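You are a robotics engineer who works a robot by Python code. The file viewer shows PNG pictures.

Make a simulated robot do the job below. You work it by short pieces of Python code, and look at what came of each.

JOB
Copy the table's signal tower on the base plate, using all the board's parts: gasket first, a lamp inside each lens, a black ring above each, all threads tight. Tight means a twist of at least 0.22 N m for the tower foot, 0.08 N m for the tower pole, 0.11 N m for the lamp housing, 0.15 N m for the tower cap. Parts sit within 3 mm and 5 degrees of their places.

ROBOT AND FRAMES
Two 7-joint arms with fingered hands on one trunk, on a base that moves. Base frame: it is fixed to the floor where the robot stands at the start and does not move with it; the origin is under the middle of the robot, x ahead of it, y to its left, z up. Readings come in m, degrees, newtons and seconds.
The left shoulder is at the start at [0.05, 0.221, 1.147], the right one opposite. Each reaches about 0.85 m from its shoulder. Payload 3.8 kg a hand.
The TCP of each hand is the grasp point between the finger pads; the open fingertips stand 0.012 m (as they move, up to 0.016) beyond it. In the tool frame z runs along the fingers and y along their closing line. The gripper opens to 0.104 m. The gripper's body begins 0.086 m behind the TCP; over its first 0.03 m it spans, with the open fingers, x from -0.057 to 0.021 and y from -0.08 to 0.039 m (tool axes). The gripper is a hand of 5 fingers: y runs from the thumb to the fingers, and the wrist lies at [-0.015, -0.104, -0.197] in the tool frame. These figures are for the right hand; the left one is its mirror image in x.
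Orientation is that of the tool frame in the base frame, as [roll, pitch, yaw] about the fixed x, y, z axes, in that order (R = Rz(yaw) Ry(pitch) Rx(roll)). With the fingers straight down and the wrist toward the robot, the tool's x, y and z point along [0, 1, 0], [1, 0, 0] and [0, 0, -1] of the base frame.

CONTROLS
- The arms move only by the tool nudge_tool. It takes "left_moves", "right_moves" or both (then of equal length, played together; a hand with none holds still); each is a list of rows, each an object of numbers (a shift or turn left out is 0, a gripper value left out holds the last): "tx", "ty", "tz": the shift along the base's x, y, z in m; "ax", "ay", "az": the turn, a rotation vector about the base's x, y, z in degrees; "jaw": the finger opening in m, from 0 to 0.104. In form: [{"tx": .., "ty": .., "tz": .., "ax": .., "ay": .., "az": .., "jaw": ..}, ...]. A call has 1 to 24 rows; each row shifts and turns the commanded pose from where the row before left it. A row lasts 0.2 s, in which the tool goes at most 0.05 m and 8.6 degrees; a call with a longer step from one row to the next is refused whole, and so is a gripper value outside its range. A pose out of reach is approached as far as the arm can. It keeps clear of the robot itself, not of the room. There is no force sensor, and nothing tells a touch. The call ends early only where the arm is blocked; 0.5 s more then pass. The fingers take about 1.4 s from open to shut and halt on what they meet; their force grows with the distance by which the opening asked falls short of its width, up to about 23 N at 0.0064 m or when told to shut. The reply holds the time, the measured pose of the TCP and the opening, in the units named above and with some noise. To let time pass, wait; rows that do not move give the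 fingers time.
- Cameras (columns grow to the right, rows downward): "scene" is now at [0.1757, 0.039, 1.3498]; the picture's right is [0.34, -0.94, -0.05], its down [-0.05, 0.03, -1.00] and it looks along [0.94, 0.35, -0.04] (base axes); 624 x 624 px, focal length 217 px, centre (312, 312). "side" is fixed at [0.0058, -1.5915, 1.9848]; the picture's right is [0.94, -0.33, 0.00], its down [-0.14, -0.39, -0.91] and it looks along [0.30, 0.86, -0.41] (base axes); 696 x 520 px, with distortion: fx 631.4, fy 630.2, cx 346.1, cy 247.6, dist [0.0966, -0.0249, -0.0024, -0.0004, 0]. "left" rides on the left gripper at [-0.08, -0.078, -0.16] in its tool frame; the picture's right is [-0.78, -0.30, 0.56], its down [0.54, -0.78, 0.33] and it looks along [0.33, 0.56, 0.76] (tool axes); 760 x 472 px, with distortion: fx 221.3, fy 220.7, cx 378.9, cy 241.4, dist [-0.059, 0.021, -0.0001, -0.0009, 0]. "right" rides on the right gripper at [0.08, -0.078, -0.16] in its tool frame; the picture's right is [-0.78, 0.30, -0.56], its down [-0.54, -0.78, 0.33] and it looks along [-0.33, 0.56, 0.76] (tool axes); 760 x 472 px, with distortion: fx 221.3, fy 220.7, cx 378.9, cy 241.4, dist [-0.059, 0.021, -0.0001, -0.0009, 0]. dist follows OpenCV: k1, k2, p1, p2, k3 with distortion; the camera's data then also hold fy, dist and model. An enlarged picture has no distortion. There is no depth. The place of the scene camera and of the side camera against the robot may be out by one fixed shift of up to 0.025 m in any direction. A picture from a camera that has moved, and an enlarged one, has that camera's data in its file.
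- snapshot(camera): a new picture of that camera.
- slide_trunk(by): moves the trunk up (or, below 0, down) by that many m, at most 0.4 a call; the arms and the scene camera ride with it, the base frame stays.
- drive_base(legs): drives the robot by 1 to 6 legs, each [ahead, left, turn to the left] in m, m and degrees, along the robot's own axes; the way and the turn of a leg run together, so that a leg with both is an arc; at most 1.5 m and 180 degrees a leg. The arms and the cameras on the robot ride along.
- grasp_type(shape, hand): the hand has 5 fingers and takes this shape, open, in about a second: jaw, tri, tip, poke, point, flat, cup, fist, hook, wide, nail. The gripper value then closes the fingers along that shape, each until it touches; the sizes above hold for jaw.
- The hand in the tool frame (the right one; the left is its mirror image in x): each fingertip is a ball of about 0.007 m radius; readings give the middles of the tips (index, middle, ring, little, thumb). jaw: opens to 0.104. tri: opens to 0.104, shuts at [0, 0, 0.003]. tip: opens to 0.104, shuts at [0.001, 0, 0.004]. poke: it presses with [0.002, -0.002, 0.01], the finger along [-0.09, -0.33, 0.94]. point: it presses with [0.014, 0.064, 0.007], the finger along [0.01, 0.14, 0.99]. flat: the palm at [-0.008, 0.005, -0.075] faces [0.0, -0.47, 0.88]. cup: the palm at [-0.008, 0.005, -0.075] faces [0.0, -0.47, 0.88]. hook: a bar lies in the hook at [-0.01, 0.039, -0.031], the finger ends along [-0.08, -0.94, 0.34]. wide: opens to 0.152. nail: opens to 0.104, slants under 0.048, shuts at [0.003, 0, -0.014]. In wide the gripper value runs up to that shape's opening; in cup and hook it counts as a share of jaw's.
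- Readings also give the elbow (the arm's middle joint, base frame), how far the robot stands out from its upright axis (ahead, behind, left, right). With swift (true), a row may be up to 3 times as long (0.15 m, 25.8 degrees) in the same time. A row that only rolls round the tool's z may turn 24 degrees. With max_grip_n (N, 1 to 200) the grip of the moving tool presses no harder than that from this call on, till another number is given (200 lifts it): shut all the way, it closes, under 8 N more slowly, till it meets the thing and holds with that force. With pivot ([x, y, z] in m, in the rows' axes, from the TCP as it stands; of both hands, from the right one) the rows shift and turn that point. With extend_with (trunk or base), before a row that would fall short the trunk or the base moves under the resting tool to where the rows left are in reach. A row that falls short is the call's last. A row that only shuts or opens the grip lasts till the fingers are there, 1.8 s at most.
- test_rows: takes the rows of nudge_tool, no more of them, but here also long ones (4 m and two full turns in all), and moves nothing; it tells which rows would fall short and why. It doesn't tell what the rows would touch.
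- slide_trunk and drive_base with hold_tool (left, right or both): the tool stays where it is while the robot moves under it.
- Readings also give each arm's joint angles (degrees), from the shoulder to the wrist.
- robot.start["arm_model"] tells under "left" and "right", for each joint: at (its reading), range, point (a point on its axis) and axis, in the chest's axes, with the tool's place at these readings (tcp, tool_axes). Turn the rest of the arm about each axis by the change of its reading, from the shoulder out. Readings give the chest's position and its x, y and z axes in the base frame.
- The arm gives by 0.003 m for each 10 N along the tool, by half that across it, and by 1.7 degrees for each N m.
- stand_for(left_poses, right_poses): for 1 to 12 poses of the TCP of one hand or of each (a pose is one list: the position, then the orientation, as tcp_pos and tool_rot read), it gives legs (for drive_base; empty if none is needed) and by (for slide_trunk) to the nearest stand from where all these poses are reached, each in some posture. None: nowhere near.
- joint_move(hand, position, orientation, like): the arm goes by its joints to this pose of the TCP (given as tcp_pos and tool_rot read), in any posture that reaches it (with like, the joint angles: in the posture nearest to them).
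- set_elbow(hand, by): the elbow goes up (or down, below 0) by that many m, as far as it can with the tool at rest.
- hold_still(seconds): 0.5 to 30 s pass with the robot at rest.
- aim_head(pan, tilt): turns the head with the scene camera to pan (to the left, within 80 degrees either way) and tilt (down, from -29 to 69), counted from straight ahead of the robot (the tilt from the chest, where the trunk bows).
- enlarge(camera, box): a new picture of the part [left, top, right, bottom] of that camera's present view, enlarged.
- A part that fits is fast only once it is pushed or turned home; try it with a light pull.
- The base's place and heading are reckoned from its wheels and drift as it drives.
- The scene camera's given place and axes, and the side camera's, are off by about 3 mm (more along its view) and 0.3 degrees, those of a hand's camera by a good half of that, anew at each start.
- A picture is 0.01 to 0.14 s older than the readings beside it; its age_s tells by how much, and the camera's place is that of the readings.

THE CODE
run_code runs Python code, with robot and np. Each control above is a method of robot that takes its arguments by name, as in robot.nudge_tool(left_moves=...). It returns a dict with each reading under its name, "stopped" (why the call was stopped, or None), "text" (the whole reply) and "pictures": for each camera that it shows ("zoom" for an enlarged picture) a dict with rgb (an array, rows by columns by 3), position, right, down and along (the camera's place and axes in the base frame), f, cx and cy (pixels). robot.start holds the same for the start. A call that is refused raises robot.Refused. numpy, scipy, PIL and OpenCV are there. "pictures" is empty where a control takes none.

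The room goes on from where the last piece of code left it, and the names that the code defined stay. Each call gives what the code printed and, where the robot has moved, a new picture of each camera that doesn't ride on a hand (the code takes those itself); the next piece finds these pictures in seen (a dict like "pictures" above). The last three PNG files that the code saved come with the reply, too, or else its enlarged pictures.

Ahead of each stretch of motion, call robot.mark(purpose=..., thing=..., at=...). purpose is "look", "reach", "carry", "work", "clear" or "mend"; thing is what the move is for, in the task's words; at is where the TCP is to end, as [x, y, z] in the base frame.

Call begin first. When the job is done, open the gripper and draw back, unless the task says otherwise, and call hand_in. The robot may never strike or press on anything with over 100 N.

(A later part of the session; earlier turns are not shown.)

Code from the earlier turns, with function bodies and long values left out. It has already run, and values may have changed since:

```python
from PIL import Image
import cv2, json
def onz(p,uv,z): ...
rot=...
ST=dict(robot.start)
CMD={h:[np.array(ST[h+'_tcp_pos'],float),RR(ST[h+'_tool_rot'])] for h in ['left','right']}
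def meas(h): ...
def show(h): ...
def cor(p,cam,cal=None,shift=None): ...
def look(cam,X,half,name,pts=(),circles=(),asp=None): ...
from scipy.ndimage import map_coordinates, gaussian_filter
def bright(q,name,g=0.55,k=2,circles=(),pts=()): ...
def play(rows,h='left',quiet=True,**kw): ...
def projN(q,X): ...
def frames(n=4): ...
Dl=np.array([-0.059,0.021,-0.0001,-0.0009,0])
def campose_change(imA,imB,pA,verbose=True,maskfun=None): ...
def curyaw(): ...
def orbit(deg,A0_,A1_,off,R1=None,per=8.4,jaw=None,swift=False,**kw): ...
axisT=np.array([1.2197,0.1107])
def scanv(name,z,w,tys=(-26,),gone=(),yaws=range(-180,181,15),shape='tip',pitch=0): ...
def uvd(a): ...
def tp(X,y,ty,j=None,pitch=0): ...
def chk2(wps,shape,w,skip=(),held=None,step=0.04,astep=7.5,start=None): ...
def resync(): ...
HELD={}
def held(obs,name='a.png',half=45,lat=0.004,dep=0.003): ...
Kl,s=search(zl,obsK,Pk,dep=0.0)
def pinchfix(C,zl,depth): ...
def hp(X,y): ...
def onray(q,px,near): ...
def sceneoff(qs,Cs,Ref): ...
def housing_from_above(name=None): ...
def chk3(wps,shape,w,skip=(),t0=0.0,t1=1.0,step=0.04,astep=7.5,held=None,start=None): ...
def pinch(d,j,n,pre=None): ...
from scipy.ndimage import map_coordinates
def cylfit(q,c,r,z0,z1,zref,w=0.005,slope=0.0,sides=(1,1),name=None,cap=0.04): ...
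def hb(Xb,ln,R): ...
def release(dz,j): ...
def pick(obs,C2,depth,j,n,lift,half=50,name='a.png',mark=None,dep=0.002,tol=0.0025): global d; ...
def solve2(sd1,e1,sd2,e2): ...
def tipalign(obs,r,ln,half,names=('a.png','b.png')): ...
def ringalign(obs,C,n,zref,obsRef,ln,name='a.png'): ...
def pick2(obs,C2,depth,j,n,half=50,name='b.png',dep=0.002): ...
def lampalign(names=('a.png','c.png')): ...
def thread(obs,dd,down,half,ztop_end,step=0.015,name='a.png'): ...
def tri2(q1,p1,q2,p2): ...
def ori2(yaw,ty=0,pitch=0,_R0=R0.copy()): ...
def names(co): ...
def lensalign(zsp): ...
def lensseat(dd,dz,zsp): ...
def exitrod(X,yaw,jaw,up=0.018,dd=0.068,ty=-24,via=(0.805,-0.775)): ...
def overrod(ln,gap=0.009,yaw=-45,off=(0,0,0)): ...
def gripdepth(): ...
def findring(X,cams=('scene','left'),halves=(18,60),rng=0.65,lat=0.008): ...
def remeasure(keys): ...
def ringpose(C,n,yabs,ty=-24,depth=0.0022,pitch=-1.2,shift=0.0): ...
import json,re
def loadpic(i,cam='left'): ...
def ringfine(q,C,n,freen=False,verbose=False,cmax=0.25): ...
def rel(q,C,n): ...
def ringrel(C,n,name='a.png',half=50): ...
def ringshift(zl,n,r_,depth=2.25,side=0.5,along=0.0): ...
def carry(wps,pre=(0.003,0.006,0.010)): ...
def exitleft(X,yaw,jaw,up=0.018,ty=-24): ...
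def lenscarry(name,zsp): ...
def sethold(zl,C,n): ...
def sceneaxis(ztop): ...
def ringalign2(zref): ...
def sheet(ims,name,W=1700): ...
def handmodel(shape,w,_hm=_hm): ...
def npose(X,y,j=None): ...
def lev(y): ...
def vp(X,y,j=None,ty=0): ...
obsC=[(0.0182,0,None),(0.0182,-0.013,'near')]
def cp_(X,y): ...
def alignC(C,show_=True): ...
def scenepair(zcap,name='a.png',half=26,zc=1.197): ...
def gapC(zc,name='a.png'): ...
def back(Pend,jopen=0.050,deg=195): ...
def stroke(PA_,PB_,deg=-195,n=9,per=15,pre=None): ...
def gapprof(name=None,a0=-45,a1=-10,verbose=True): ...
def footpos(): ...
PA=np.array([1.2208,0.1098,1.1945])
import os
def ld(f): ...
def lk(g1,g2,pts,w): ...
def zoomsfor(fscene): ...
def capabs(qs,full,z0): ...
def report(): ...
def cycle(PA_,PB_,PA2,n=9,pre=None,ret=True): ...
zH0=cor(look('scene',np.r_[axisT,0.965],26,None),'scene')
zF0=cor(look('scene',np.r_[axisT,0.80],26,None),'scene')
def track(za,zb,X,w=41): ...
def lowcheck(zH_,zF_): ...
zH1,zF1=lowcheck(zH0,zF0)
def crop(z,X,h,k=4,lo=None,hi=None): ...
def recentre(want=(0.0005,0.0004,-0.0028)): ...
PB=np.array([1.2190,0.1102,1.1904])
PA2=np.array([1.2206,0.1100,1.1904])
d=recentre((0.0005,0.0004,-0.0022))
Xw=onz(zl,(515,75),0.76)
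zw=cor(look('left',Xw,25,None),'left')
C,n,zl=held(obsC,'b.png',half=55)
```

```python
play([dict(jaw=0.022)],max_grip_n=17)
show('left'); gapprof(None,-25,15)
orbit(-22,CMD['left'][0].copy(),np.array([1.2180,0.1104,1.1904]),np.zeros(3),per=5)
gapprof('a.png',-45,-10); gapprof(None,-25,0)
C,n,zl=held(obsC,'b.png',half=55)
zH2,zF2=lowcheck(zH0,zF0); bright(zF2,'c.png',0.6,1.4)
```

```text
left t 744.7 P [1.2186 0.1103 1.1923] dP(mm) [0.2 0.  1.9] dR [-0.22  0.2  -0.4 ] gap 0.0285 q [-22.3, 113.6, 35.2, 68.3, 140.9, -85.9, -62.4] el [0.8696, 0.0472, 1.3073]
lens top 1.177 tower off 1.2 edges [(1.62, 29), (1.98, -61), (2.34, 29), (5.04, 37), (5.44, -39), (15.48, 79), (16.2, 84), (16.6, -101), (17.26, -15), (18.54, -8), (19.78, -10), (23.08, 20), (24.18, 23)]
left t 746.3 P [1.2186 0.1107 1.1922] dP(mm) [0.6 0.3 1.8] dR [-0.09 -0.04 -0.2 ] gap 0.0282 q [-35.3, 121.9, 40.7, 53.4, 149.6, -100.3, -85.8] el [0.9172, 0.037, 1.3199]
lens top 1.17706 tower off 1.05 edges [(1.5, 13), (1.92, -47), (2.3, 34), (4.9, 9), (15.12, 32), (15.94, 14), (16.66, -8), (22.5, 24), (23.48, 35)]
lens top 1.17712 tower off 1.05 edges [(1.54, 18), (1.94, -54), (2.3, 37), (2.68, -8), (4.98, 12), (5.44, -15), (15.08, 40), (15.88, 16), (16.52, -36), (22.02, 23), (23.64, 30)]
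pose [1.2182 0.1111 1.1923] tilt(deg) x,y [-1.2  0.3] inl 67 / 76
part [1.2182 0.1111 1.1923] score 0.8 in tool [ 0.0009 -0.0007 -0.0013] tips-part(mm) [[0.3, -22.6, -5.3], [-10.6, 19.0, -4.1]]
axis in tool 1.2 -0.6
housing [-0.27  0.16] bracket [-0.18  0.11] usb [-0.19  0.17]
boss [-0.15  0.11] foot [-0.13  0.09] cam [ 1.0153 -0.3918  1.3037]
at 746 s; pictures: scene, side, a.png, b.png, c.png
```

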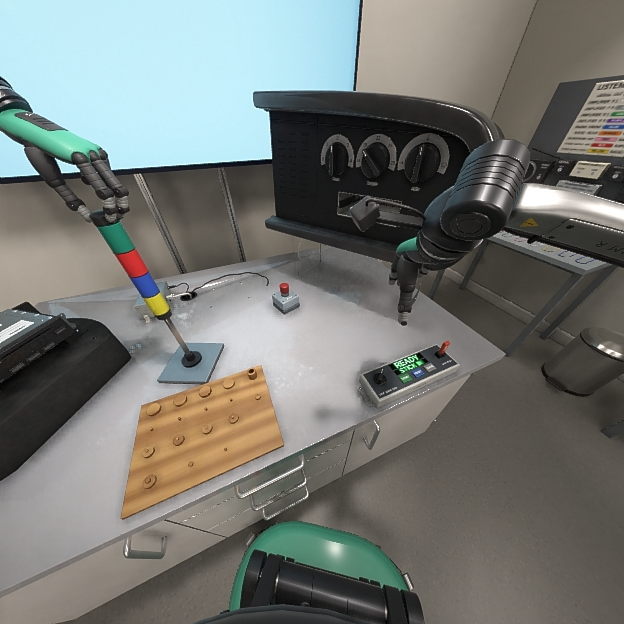

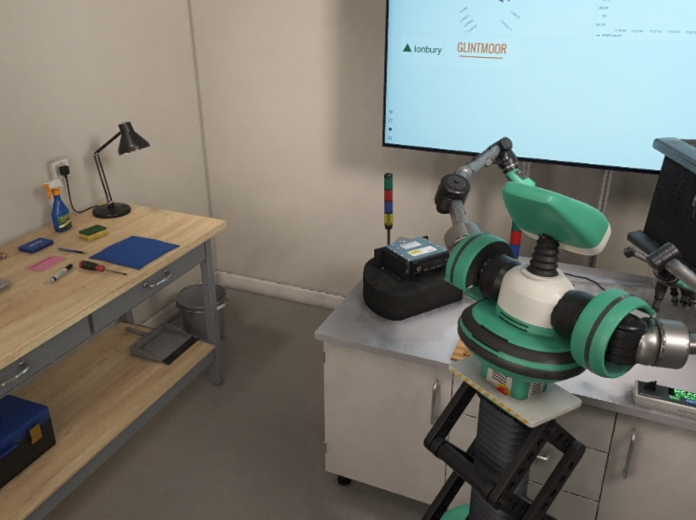

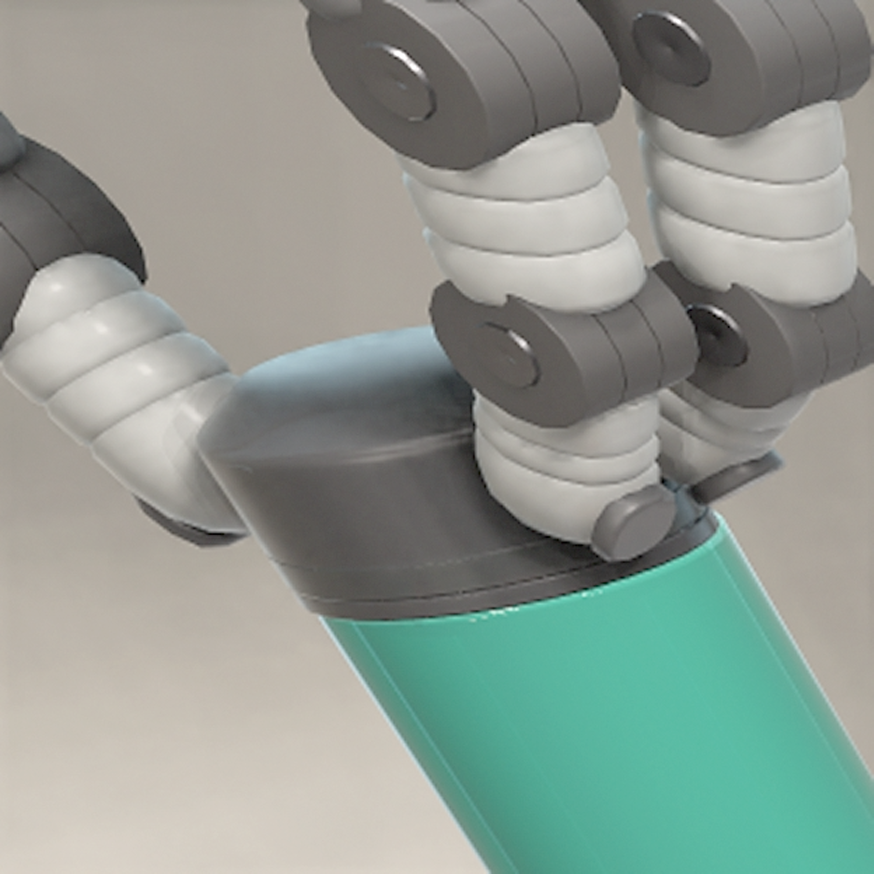

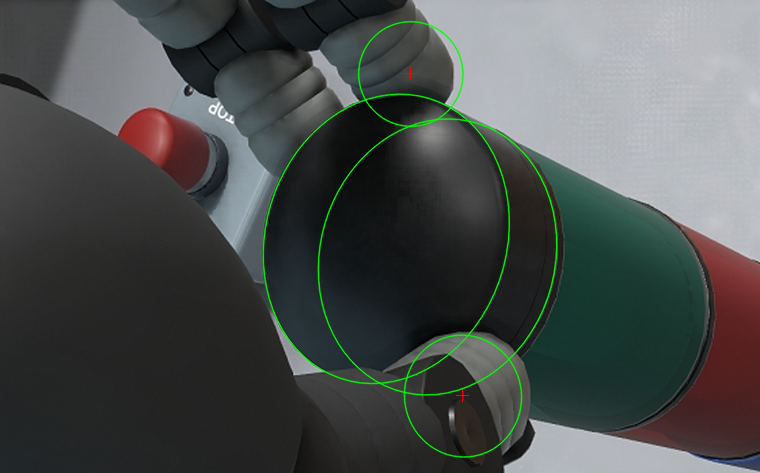

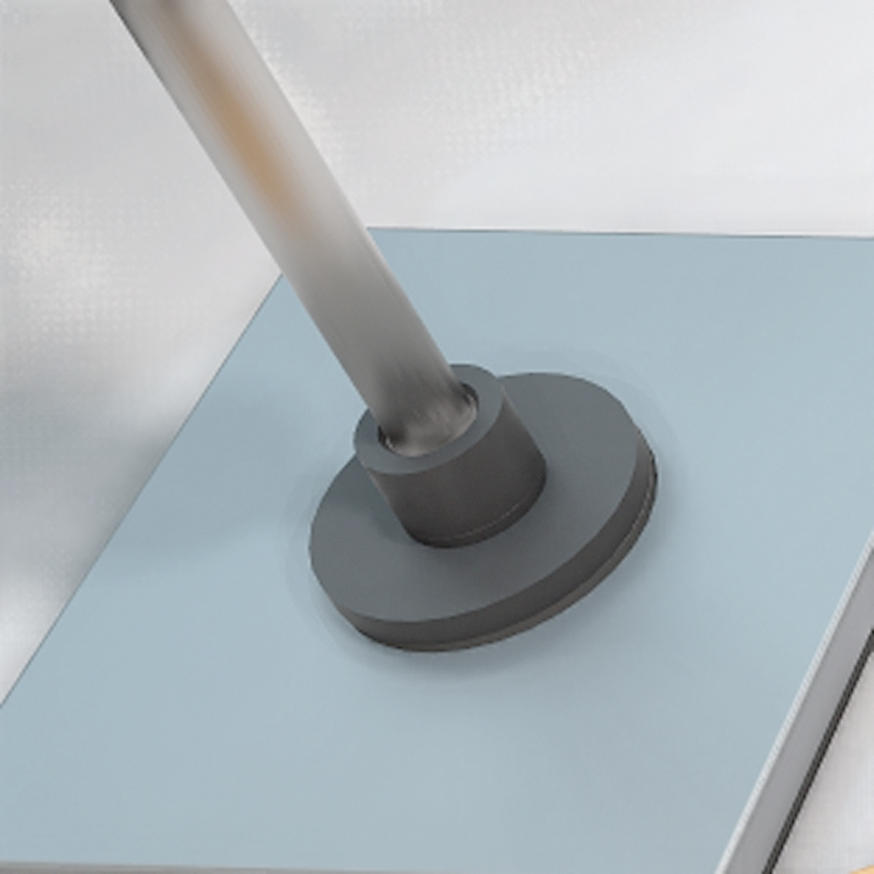

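```python
pA=cor(robot.snapshot(camera='left')['pictures']['left'],'left'); imA=frames(); tipsA=np.array(ST['left_fingertips']); PRA=meas('left')
robot.mark(purpose='clear',thing='tower cap',at=[float(v) for v in CMD['left'][0]+[0,0,0.05]])
play([dict(jaw=0.056)],quiet=False)
imB=frames()
rot=campose_change(imA,imB,pA); print('twist N m',-rot[2]/1.7)
gapprof('a.png',-45,-10); gapprof(None,-25,0)
zH3,zF3=lowcheck(zH0,zF0); bright(zH3,'c.png',0.6,1.4)
Image.fromarray(imB.astype(np.uint8)).save('b.png')
```

```text
left t 748.8 P [1.219  0.1111 1.1921] dP(mm) [1.  0.7 1.7] dR [ 0.   0.  -0.6] gap 0.0561 q [-35.4, 122.1, 40.7, 53.3, 149.6, -100.6, -86.2] el [0.9214, 0.0358, 1.3178]
Traceback (most recent call last):
  File "code323", line 5, in <module>
    rot=campose_change(imA,imB,pA); print('twist N m',-rot[2]/1.7)
  File "code124", line 7, in campose_change
    k=st[:,0]>0; u1=cv2.undistortPoints(p1[k],Kl,Dl)[:,0]; u2=cv2.undistortPoints(p2[k],Kl,Dl)[:,0]
                    ~~~~~~~~~~~~~~~~~~~^^^^^^^^^^^^^
cv2.error: OpenCV(4.12.0) /io/opencv/modules/calib3d/src/undistort.dispatch.cpp:354: error: (-215:Assertion failed) CV_IS_MAT(_cameraMatrix) && _cameraMatrix->rows == 3 && _cameraMatrix->cols == 3 in function 'cvUndistortPointsInternal'
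at 749 s; pictures: scene, side
```

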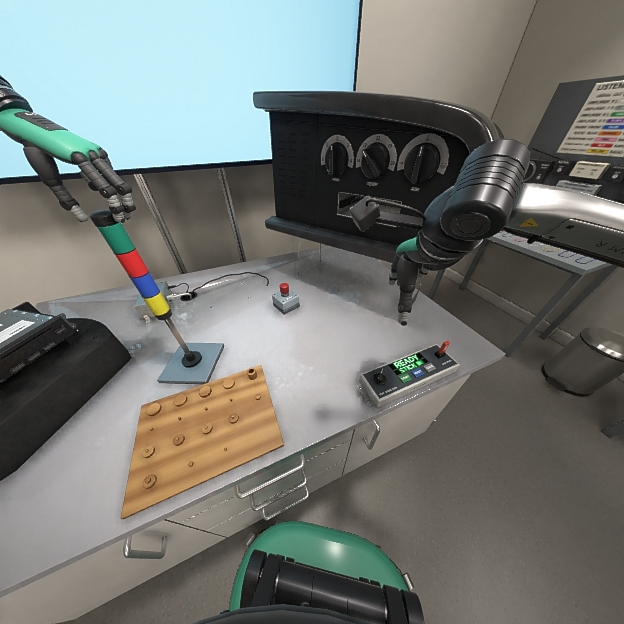

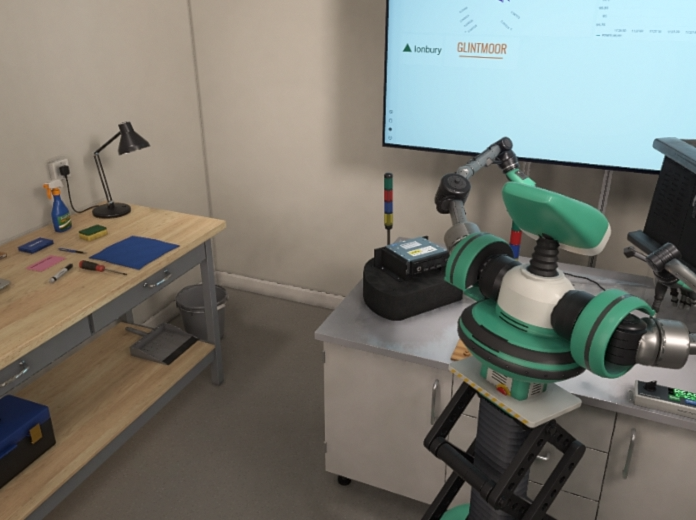

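```python
print(Kl,Dl)
Kl=np.array([[221.3,0,378.9-0.5],[0,220.7,241.4-0.5],[0,0,1.]]); Dl=np.array([-0.059,0.021,-0.0001,-0.0009,0])
rot=campose_change(imA,imB,pA); print('twist N m',-rot[2]/1.7)
gapprof('a.png',-45,-10); gapprof(None,-25,0)
zH3,zF3=lowcheck(zH0,zF0); bright(zH3,'c.png',0.6,1.4)
Image.fromarray(np.vstack([imA,imB]).astype(np.uint8)).save('b.png')
```

```text
[ 1.2068 -0.1373  0.7802] [-0.059   0.021  -0.0001 -0.0009  0.    ]
n 300 rot(deg) [ 0.125  0.022 -0.42 ] +- [0.006 0.007 0.004] shift mm [-0.45 -0.31  0.68] med res 0.046
twist N m 0.24707439367328676
lens top 1.1764 tower off 1.5 edges [(1.52, 11), (1.92, -43), (2.3, 32), (4.92, 9), (15.14, 30), (15.96, 13), (16.72, -9), (21.16, 14), (22.54, 27), (22.9, 27), (25.36, -10)]
lens top 1.17646 tower off 1.5 edges [(1.58, 17), (1.94, -50), (2.3, 35), (4.98, 16), (5.44, -19), (15.12, 40), (15.9, 14), (16.5, -38), (22.04, 20), (22.32, 20), (23.66, 25), (25.1, 15)]
housing [ 0.01 -0.25] bracket [ 0.02 -0.09] usb [-0.04 -0.06]
boss [ 0.06 -0.15] foot [ 0.08 -0.14] cam [ 1.015  -0.3924  1.3037]
at 749 s; pictures: a.png, c.png, b.png
```

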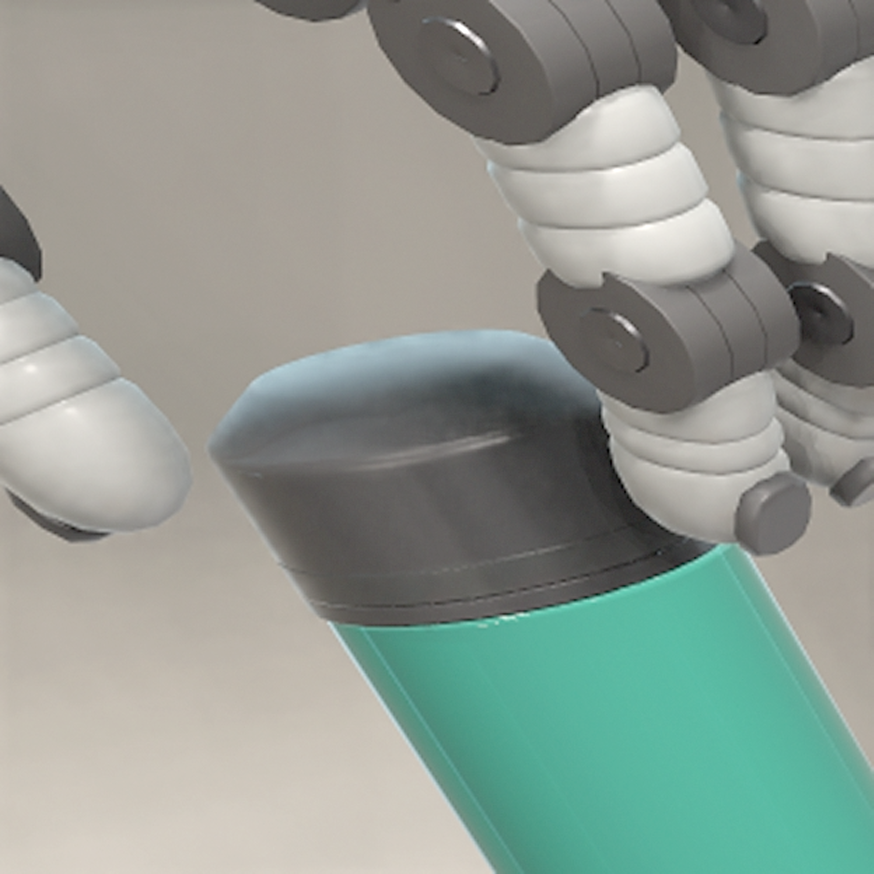

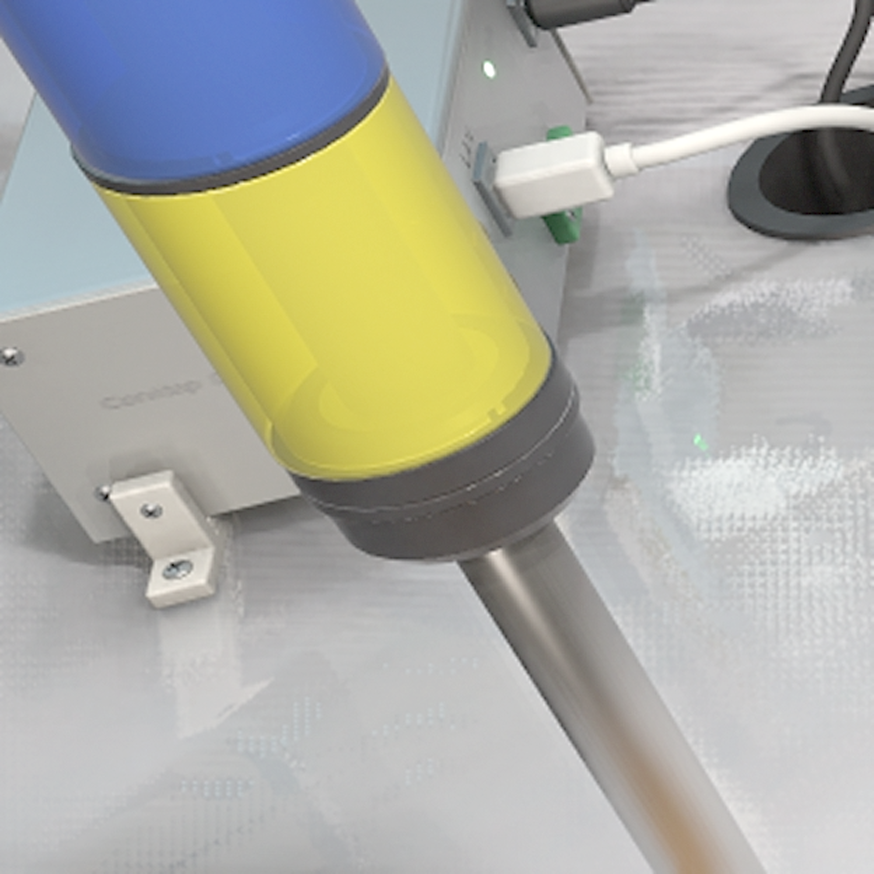

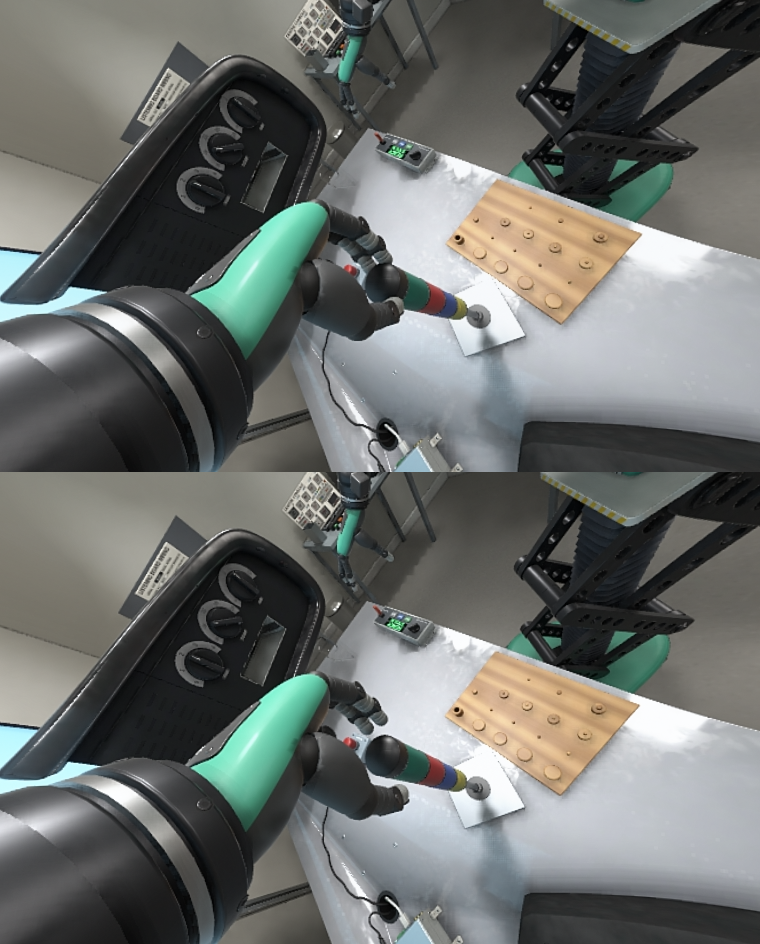

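```python
fs=sorted([f for f in os.listdir('pics') if f.endswith('_scene.png')],key=lambda f:int(f.split('_')[0]))
print(len(fs)); print(json.load(open('pics/'+fs[-1].replace('.png','.json'))).keys())
def housing_z(p):
    """height of the housing's lower outline and of the foot, from a full scene picture"""
    q=cor(p,'scene'); return q
last=None; keep=[]
for f in fs:
    j=json.load(open('pics/'+f.replace('.png','.json'))); key=tuple(np.round(j['position'],4))+tuple(np.round(j['along'],3))
    if key!=last: keep.append((f,np.round(j['position'],3).tolist(),np.round(j['along'],2).tolist()))
    last=key
print(len(keep))
for k in keep[::6]: print(k)
```

```text
492
dict_keys(['position', 'right', 'down', 'along', 'f', 'cx', 'cy', 'age_s'])
208
('000_scene.png', [0.176, 0.039, 1.35], [0.94, 0.35, -0.04])
('205_scene.png', [1.064, -0.314, 1.014], [0.35, 0.59, -0.73])
('311_scene.png', [1.065, -0.315, 1.011], [0.35, 0.59, -0.73])
('389_scene.png', [1.067, -0.316, 1.005], [0.34, 0.59, -0.73])
('447_scene.png', [1.067, -0.314, 1.008], [0.34, 0.59, -0.73])
('506_scene.png', [1.067, -0.315, 1.008], [0.34, 0.59, -0.73])
('562_scene.png', [1.013, -0.395, 1.326], [0.68, 0.33, -0.66])
('647_scene.png', [1.013, -0.394, 1.326], [0.68, 0.33, -0.66])
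('708_scene.png', [1.013, -0.394, 1.326], [0.68, 0.33, -0.66])
('765_scene.png', [1.013, -0.395, 1.326], [0.68, 0.33, -0.66])
('814_scene.png', [1.012, -0.396, 1.327], [0.68, 0.33, -0.66])
('896_scene.png', [1.013, -0.395, 1.327], [0.68, 0.33, -0.66])
('948_scene.png', [1.012, -0.395, 1.326], [0.68, 0.33, -0.66])
('1018_scene.png', [1.011, -0.395, 1.334], [0.68, 0.33, -0.65])
('1094_scene.png', [1.013, -0.395, 1.328], [0.68, 0.33, -0.66])
('1169_scene.png', [1.012, -0.395, 1.33], [0.68, 0.33, -0.65])
('1304_scene.png', [1.012, -0.395, 1.331], [0.68, 0.33, -0.65])
('1361_scene.png', [1.012, -0.395, 1.329], [0.68, 0.33, -0.65])
('1428_scene.png', [1.012, -0.395, 1.329], [0.68, 0.33, -0.65])
('1486_scene.png', [1.013, -0.394, 1.326], [0.68, 0.33, -0.66])
('1542_scene.png', [1.013, -0.394, 1.326], [0.68, 0.33, -0.66])
('1600_scene.png', [1.012, -0.395, 1.328], [0.68, 0.33, -0.66])
('1658_scene.png', [1.014, -0.394, 1.323], [0.68, 0.33, -0.66])
('1719_scene.png', [1.012, -0.395, 1.329], [0.68, 0.33, -0.65])
('1775_scene.png', [1.013, -0.395, 1.327], [0.68, 0.33, -0.66])
('1885_scene.png', [1.013, -0.395, 1.327], [0.68, 0.33, -0.66])
('1962_scene.png', [1.012, -0.395, 1.329], [0.68, 0.33, -0.65])
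('2033_scene.png', [1.013, -0.395, 1.326], [0.68, 0.33, -0.66])
('2109_scene.png', [1.013, -0.395, 1.327], [0.68, 0.33, -0.66])
('2167_scene.png', [1.012, -0.395, 1.33], [0.68, 0.33, -0.65])
('2224_scene.png', [1.012, -0.395, 1.329], [0.68, 0.33, -0.65])
('2323_scene.png', [1.012, -0.395, 1.33], [0.68, 0.33, -0.65])
('2371_scene.png', [1.013, -0.395, 1.327], [0.68, 0.33, -0.66])
('2451_scene.png', [1.013, -0.395, 1.328], [0.68, 0.33, -0.66])
('2533_scene.png', [1.013, -0.394, 1.328], [0.68, 0.33, -0.66])
at 749 s; pictures: none, as the robot has not moved
```

```python
def strip(p,z0=0.935,z1=0.99,w=0.03,st=0.00025):
    q=cor(p,'scene'); c=np.r_[axisT,0]; v=c-q['position']; v[2]=0; v/=np.linalg.norm(v); sd=np.array([v[1],-v[0],0])
    s=np.arange(-w,w,st); z=np.arange(z1,z0,-st)
    Xs=c+s[None,:,None]*sd+z[:,None,None]*np.array([0,0,1.]); pp=projN(q,Xs); im=q['rgb'].astype(float)
    return np.stack([map_coordinates(im[...,k],[pp[...,1]-0.5,pp[...,0]-0.5],order=3,mode='nearest') for k in range(3)],-1),s,z
rows_=[]; res=[]
for f,_,al in keep:
    i=int(f.split('_')[0])
    if i<520 or abs(al[0]-0.68)>0.02: continue
    I,s,z=strip(ld(f)); L=I.mean(-1); m=(np.abs(s)>0.009)&(np.abs(s)<0.013)
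    pr=L[:,m].mean(1); d=gaussian_filter(pr,3,order=1); k=(z<0.962)&(z>0.938); j=np.argmax(np.where(k,d,-99))
    res.append((i,round(float(z[j])*1000,1),round(float(d[j]),1))); rows_.append((i,I))
print(res)
sel=[r for r in rows_ if r[0]<1000][:40]
tiles=[]
for i,I in sel:
    t=np.ascontiguousarray(np.clip(I,0,255).astype(np.uint8)[::2,::2]); cv2.putText(t,str(i),(2,14),0,0.45,(255,0,0),1); tiles.append(t)
while len(tiles)%10: tiles.append(np.zeros_like(tiles[0]))
Image.fromarray(np.vstack([np.hstack(tiles[k:k+10]) for k in range(0,len(tiles),10)])).save('a.png')
```

```text
[(562, 951.5, 1.5), (594, 951.8, 1.5), (602, 946.0, 1.4), (607, 951.8, 1.7), (616, 946.3, 1.5), (627, 956.0, 2.5), (647, 953.0, 1.4), (666, 953.0, 1.4), (674, 944.5, 1.3), (682, 944.5, 1.4), (692, 953.0, 1.5), (698, 953.0, 1.6), (708, 952.5, 1.4), (717, 952.3, 1.3), (725, 951.5, 1.5), (735, 952.3, 1.4), (743, 952.3, 1.5), (750, 952.0, 1.4), (765, 947.0, 2.4), (776, 938.0, 1.3), (781, 951.8, 1.2), (790, 951.5, 1.5), (796, 959.5, 1.4), (805, 951.8, 1.7), (814, 950.0, 3.7), (833, 949.0, 2.2), (844, 951.8, 1.5), (852, 952.0, 1.7), (877, 951.8, 1.5), (883, 951.8, 1.5), (896, 938.0, 4.0), (901, 938.0, 3.5), (909, 951.8, 1.5), (920, 953.5, 1.6), (927, 957.3, 2.7), (937, 945.3, 3.4), (948, 942.0, 3.4), (954, 943.8, 3.5), (962, 959.8, 4.1), (967, 947.0, 1.8), (981, 950.3, 1.4), (991, 946.8, 1.4), (1018, 953.5, 1.3), (1030, 951.8, 1.5), (1039, 950.0, 2.6), (1055, 961.3, 1.1), (1068, 957.3, 2.7), (1084, 954.8, 2.4), (1094, 954.3, 1.7), (1117, 953.5, 5.7), (1125, 952.5, 6.2), (1133, 952.3, 5.9), (1140, 952.5, 5.8), (1151, 952.8, 6.6), (1169, 951.5, 5.6), (1193, 951.5, 6.2), (1217, 950.3, 6.8), (1241, 950.0, 5.7), (1265, 949.3, 7.0), (1291, 948.3, 6.8), (1304, 949.0, 6.5), (1306, 949.0, 6.6), (1317, 948.5, 7.3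), (1325, 948.5, 7.1), (1333, 948.5, 7.1), (1341, 948.3, 7.2), (1361, 948.0, 7.0), (1374, 948.3, 7.0), (1389, 948.8, 6.7), (1397, 948.0, 6.3), (1403, 948.0, 6.1), (1410, 947.8, 6.1), (1428, 947.8, 6.0), (1440, 947.8, 6.2), (1450, 948.3, 7.4), (1460, 948.3, 7.5), (1471, 948.3, 7.4), (1480, 949.0, 6.0), (1486, 949.0, 5.5), (1494, 949.0, 6.2), (1504, 948.3, 7.2), (1511, 948.5, 7.3), (1520, 948.5, 7.8), (1531, 949.3, 5.9), (1542, 948.8, 5.3), (1550, 949.0, 5.3), (1556, 947.8, 5.6), (1565, 947.8, 5.8), (1578, 947.8, 5.9), (1592, 948.8, 6.9), (1600, 948.5, 6.8), (1606, 948.5, 6.8), (1616, 948.8, 7.1), (1621, 948.8, 7.3), (1632, 948.5, 6.9), (1643, 949.0, 5.6), (1658, 948.3, 5.7), (1666, 948.8, 5.6), (1674, 949.0, 5.8), (1681, 948.3, 6.9), (1699, 948.0, 6.2), (1712, 948.0, 6.4), (1719, 948.0, 6.3), (1724, 948.3, 6.8), (1741, 948.0, 6.2), (1752, 948.8, 6.6), (1760, 948.5, 6.5), (1770, 948.5, 6.6), (1775, 948.3, 7.0), (1786, 948.3, 7.5), (1797, 948.5, 7.5), (1827, 948.3, 6.5), (1832, 948.0, 6.2), (1878, 948.3, 6.2), (1885, 948.0, 6.3), (1893, 948.3, 6.3), (1901, 948.0, 6.3), (1909, 948.8, 7.2), (1922, 948.8, 6.8), (1928, 948.8, 6.8), (1962, 948.0, 6.1), (1975, 948.0, 6.4), (1991, 948.0, 6.1), (2002, 948.0, 6.7), (2010, 948.0, 6.7), (2024, 948.8, 5.9), (2033, 949.0, 5.7), (2042, 949.0, 5.7), (2057, 949.3, 6.1), (2063, 949.0, 5.8), (2078, 948.3, 7.1), (2094, 948.3, 6.0), (2109, 948.0, 6.0), (2117, 948.0, 6.0), (2130, 948.8, 6.9), (2141, 949.0, 5.9), (2149, 949.3, 6.1), (2155, 949.0, 5.7), (2167, 948.0, 7.3), (2177, 948.0, 7.2), (2185, 948.0, 7.3), (2191, 948.0, 7.2), (2204, 948.3, 6.3), (2218, 949.0, 6.1), (2224, 948.5, 6.3), (2242, 948.8, 6.4), (2257, 949.0, 6.4), (2268, 948.0, 7.5), (2288, 948.0, 7.2), (2309, 948.0, 7.0), (2323, 948.0, 6.2), (2331, 948.0, 6.8), (2341, 948.0, 6.3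), (2351, 947.8, 6.7), (2355, 948.0, 7.1), (2365, 947.8, 7.4), (2371, 948.0, 7.2), (2399, 947.5, 6.9), (2405, 946.5, 5.9), (2424, 947.0, 6.9), (2430, 947.5, 6.8), (2445, 947.0, 7.0), (2451, 947.3, 5.9), (2465, 947.8, 6.8), (2471, 947.5, 6.3), (2488, 947.5, 6.9), (2494, 947.3, 6.1), (2516, 946.5, 6.0), (2533, 947.0, 6.3), (2547, 947.0, 6.1), (2551, 947.3, 6.0), (2574, 946.8, 6.3)]
at 749 s; pictures: a.png
```

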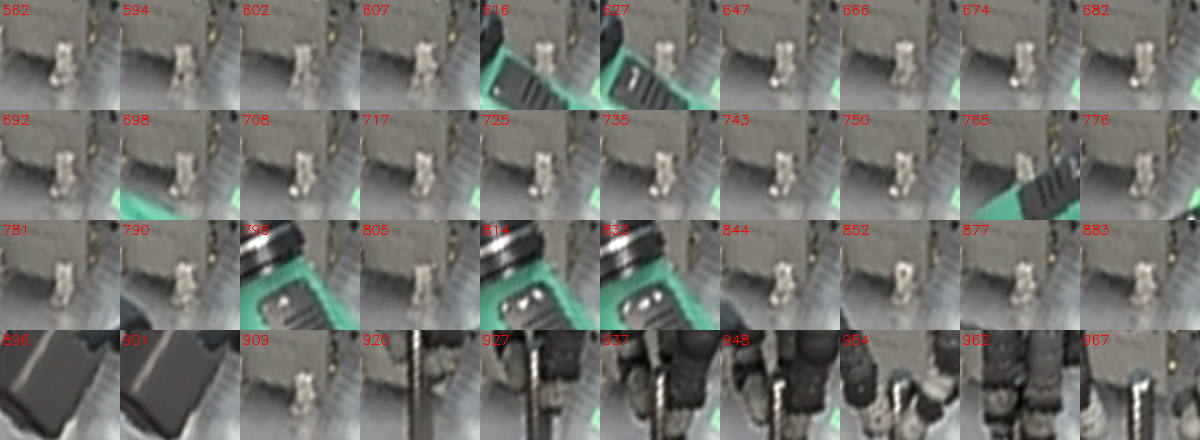

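```python
allf=sorted([f for f in os.listdir('pics') if f.endswith('.png') and f.split('_')[0].isdigit()],key=lambda f:int(f.split('_')[0]))
sel=[f for f in allf if 690<=int(f.split('_')[0])<=885 and f.endswith('_zoom.png')]
print(len(sel)); sel=sel[::max(1,len(sel)//30)][:30]
tiles=[]
for f in sel:
    t=np.ascontiguousarray(np.array(Image.open('pics/'+f).convert('RGB').resize((253,180)))); cv2.putText(t,f.split('_')[0],(2,14),0,0.5,(255,0,0),1); tiles.append(t)
while len(tiles)%6: tiles.append(np.zeros_like(tiles[0]))
Image.fromarray(np.vstack([np.hstack(tiles[k:k+6]) for k in range(0,len(tiles),6)])).save('a.png')
sel=[f for f in allf if 1120<=int(f.split('_')[0])<=1365 and f.endswith('_zoom.png')]
print(len(sel)); sel=sel[::max(1,len(sel)//30)][:36]
tiles=[]
for f in sel:
    t=np.ascontiguousarray(np.array(Image.open('pics/'+f).convert('RGB').resize((253,180)))); cv2.putText(t,f.split('_')[0],(2,14),0,0.5,(255,0,0),1); tiles.append(t)
while len(tiles)%6: tiles.append(np.zeros_like(tiles[0]))
Image.fromarray(np.vstack([np.hstack(tiles[k:k+6]) for k in range(0,len(tiles),6)])).save('b.png')
```

```text
37
48
at 749 s; pictures: a.png, b.png
```

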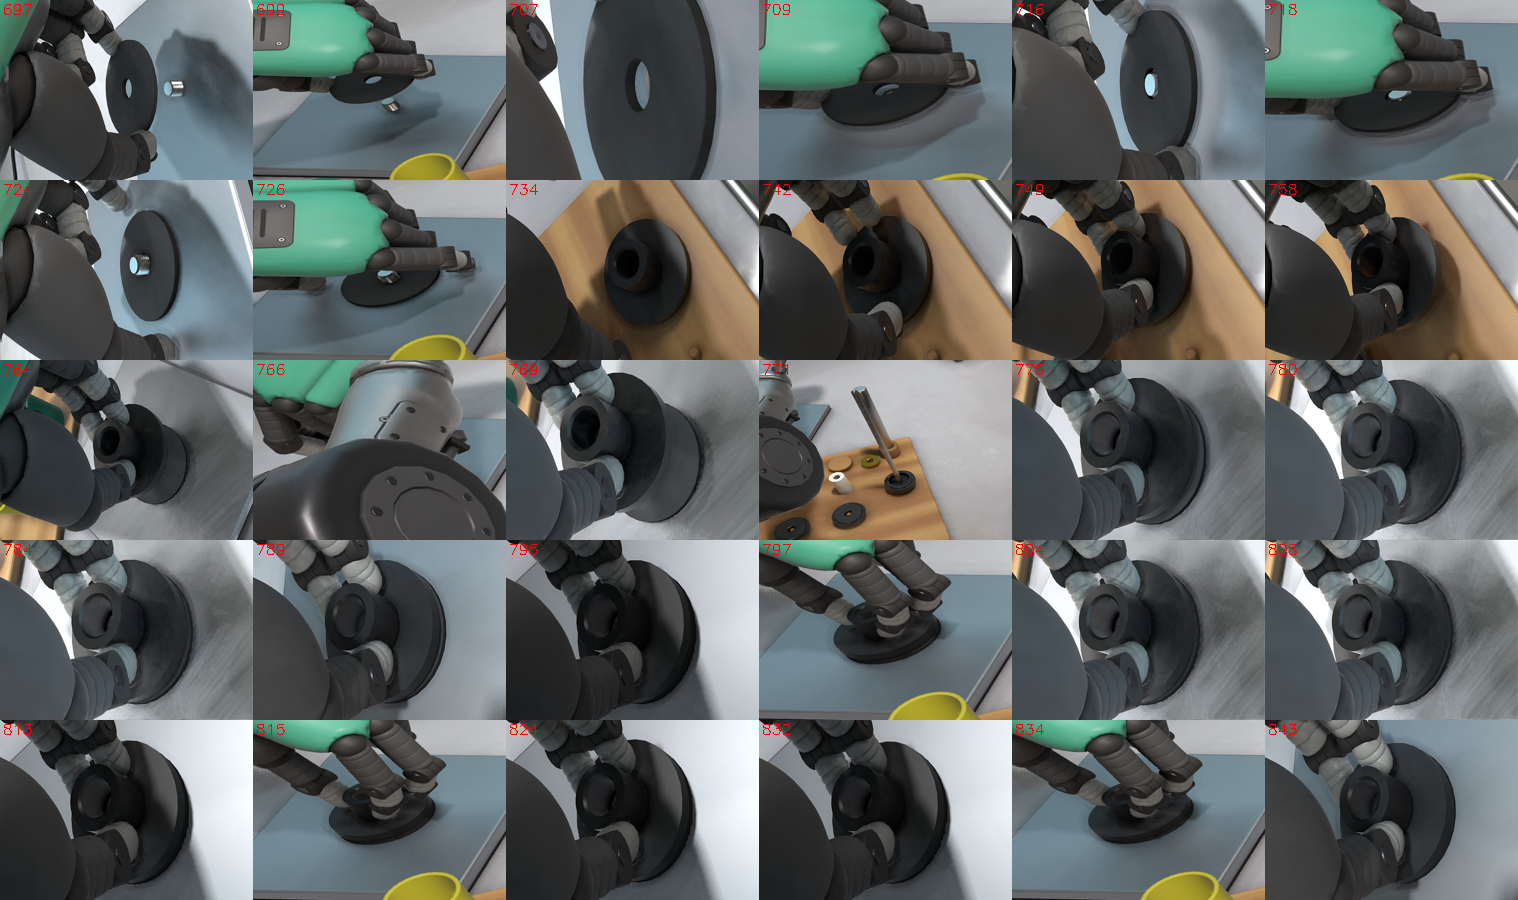

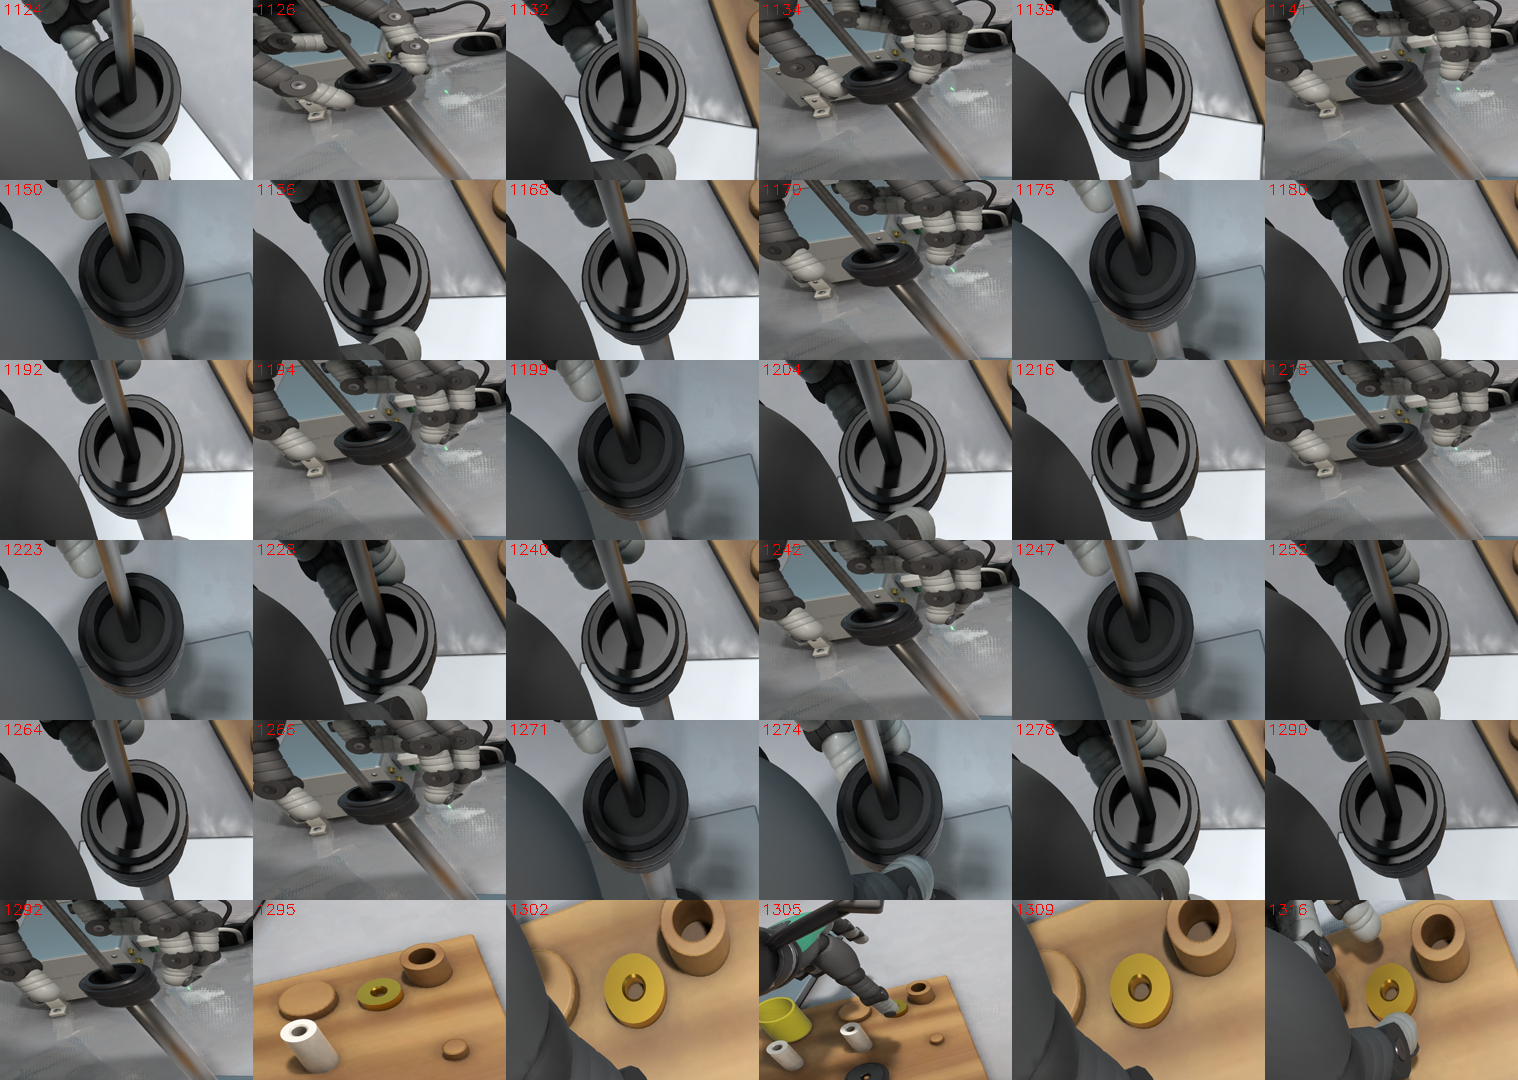

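```python
C,n,zl=held(obsC,'b.png',half=55)
d=recentre((0.0006,0.0,-0.0030)); print(d*1000, curyaw())
rows=[dict(az=8.0),dict(az=8.0),dict(az=8.0),dict(az=6.0)]+[dict(az=-5.0)]*8
print(robot.test_rows(left_moves=rows)['text'].split('\n')[0])
```

```text
pose [1.2167 0.1102 1.1923] tilt(deg) x,y [-1.1  0. ] inl 89 / 101
part [1.2167 0.1102 1.1923] score 0.95 in tool [ 0.0014 -0.0005 -0.0007] tips-part(mm) [[6.7, -35.7, -5.2], [-15.8, 31.9, -4.3]]
axis in tool 1.1 -0.4
[ 0.469   0.7883 -2.315 ] -112.00000000000017
every row is in reach
at 749 s; pictures: scene, side, b.png
```

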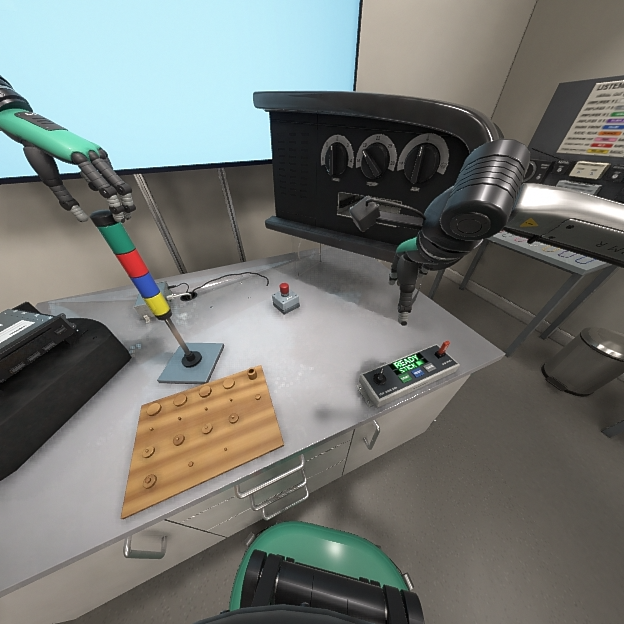

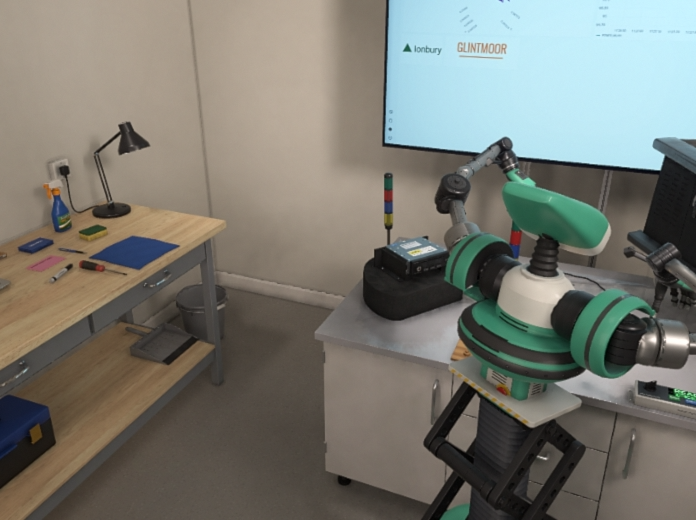

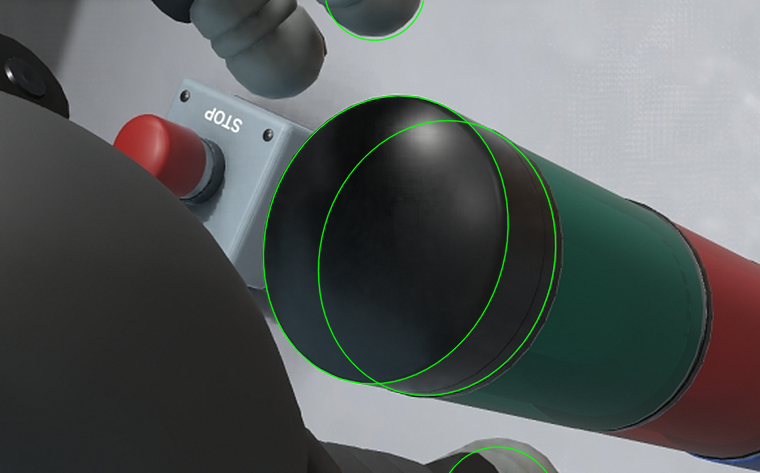

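```python
P_=CMD['left'][0].copy(); Pg=P_+d+[0.0004,-0.0002,0]
robot.mark(purpose='work',thing='tower cap',at=[float(v) for v in Pg])
orbit(34,P_,Pg,np.zeros(3),per=8.4,jaw=0.044)
play([dict(jaw=0.018)],max_grip_n=25); show('left')
gapprof(None,-25,15); C,n,zl=held(obsC,'c.png',half=55)
zHa,zFa=lowcheck(zH0,zF0)
Rg=meas('left')[1]
```

```text
left t 750.2 P [1.2197 0.1111 1.19  ] dP(mm) [0.8 0.1 1.9] dR [ 0.05  0.09 -0.8 ] gap 0.0444 q [-15.9, 109.5, 32.8, 75.4, 133.1, -79.8, -48.6] el [0.8489, 0.0511, 1.2978]
left t 751.6 P [1.22   0.1111 1.1899] dP(mm) [1.1 0.1 1.8] dR [-0.09  0.05 -0.9 ] gap 0.0275 q [-16.0, 109.5, 32.9, 75.4, 133.2, -79.9, -48.8] el [0.8489, 0.0511, 1.2978]
lens top 1.17688 tower off 2.2 edges [(1.62, 32), (1.98, -64), (2.34, 32), (5.02, 36), (5.44, -38), (15.48, 79), (16.2, 86), (16.62, -100), (17.22, -15), (18.4, -8), (19.66, -9), (23.24, 26)]
pose [1.2218 0.1101 1.1891] tilt(deg) x,y [-0.4 -1.6] inl 57 / 84
part [1.2218 0.1101 1.1891] score 0.76 in tool [0.0022 0.0027 0.0005] tips-part(mm) [[9.7, -18.3, -4.5], [-23.3, 10.6, -2.0]]
axis in tool 1.8 0.6
housing [ 0.24 -0.12] bracket [ 0.03 -0.06] usb [-0.   -0.03]
boss [ 0.1  -0.14] foot [ 0.11 -0.06] cam [ 1.015  -0.3924  1.3037]
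at 752 s; pictures: scene, side, c.png
```

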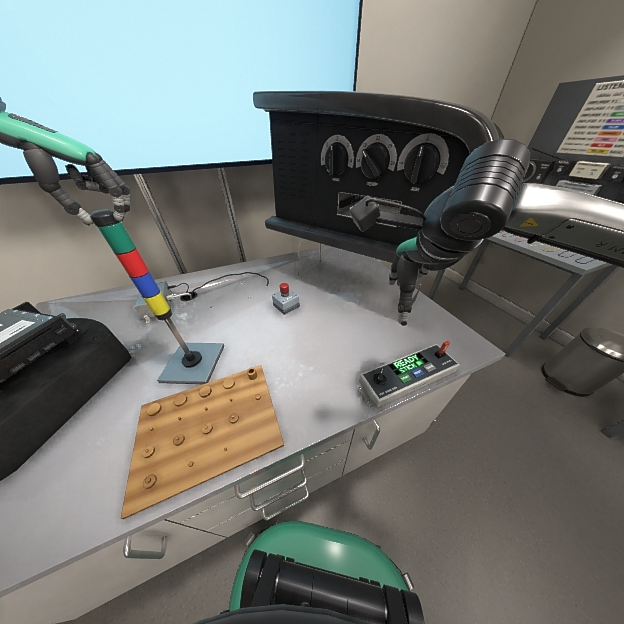

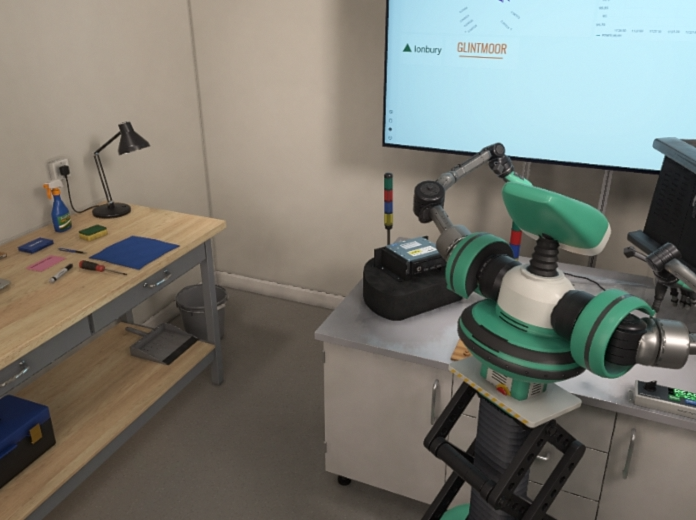

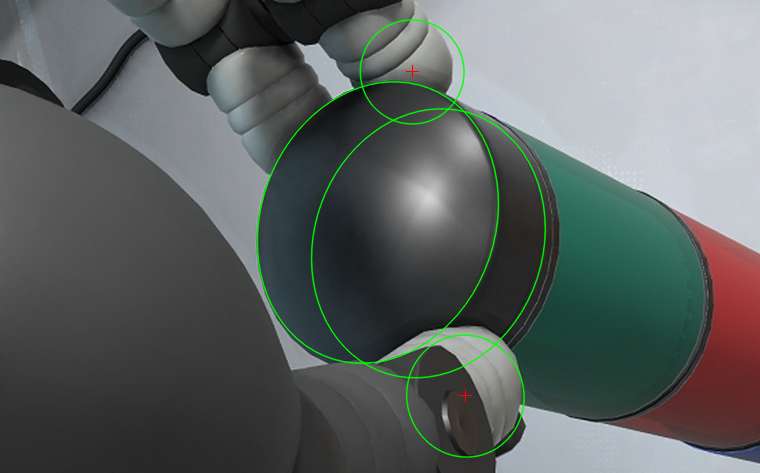

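```python
HELD['ct']=np.array([0.0006,-0.0005,-0.003]); HELD['nt']=np.array([0,0,-1.])
orbit(-38,CMD['left'][0].copy(),CMD['left'][0]+[-0.0009,0.0002,0],np.zeros(3),per=5)
gapprof('a.png',-45,-10); gapprof(None,-25,0)
zHb,zFb=lowcheck(zH0,zF0)
Image.fromarray(np.hstack([crop(z,np.r_[axisT,0.787],140,2) for z in (zF1,zFa,zFb)])).save('b.png')
C,n,zl=held(obsC,'c.png',half=55)
```

```text
left t 753.9 P [1.22   0.1115 1.1897] dP(mm) [2.  0.3 1.6] dR [-0.5  -0.09 -0.3 ] gap 0.0275 q [-38.2, 123.6, 42.0, 50.1, 150.5, -103.4, -90.1] el [0.9293, 0.0347, 1.3153]
lens top 1.17614 tower off -0.45 edges [(1.56, 13), (1.94, -45), (2.32, 34), (4.96, 12), (5.42, -10), (15.2, 34), (16.02, 22), (20.04, -8), (22.22, 10), (22.76, 12), (23.48, 16), (24.26, 21)]
lens top 1.1762 tower off -0.45 edges [(1.58, 20), (1.96, -59), (2.32, 40), (5.04, 17), (5.48, -22), (15.2, 46), (15.96, 24), (16.64, -37), (17.36, -9), (20.04, -8), (22.14, 22), (22.78, 22), (24.58, 29), (25.22, 27)]
housing [-0.69 -0.75] bracket [-0.08  0.  ] usb [-0.11  0.02]
boss [-0.1   0.03] foot [ 0.03 -0.09] cam [ 1.0159 -0.392   1.3036]
pose [1.2151 0.11   1.1929] tilt(deg) x,y [-0.5 -0. ] inl 78 / 90
part [1.2151 0.11   1.1929] score 0.85 in tool [-0.0036 -0.     -0.0041] tips-part(mm) [[3.9, -22.9, -8.0], [-5.5, 20.0, -7.1]]
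axis in tool 0.9 0.2
at 754 s; pictures: scene, side, a.png, b.png, c.png
```

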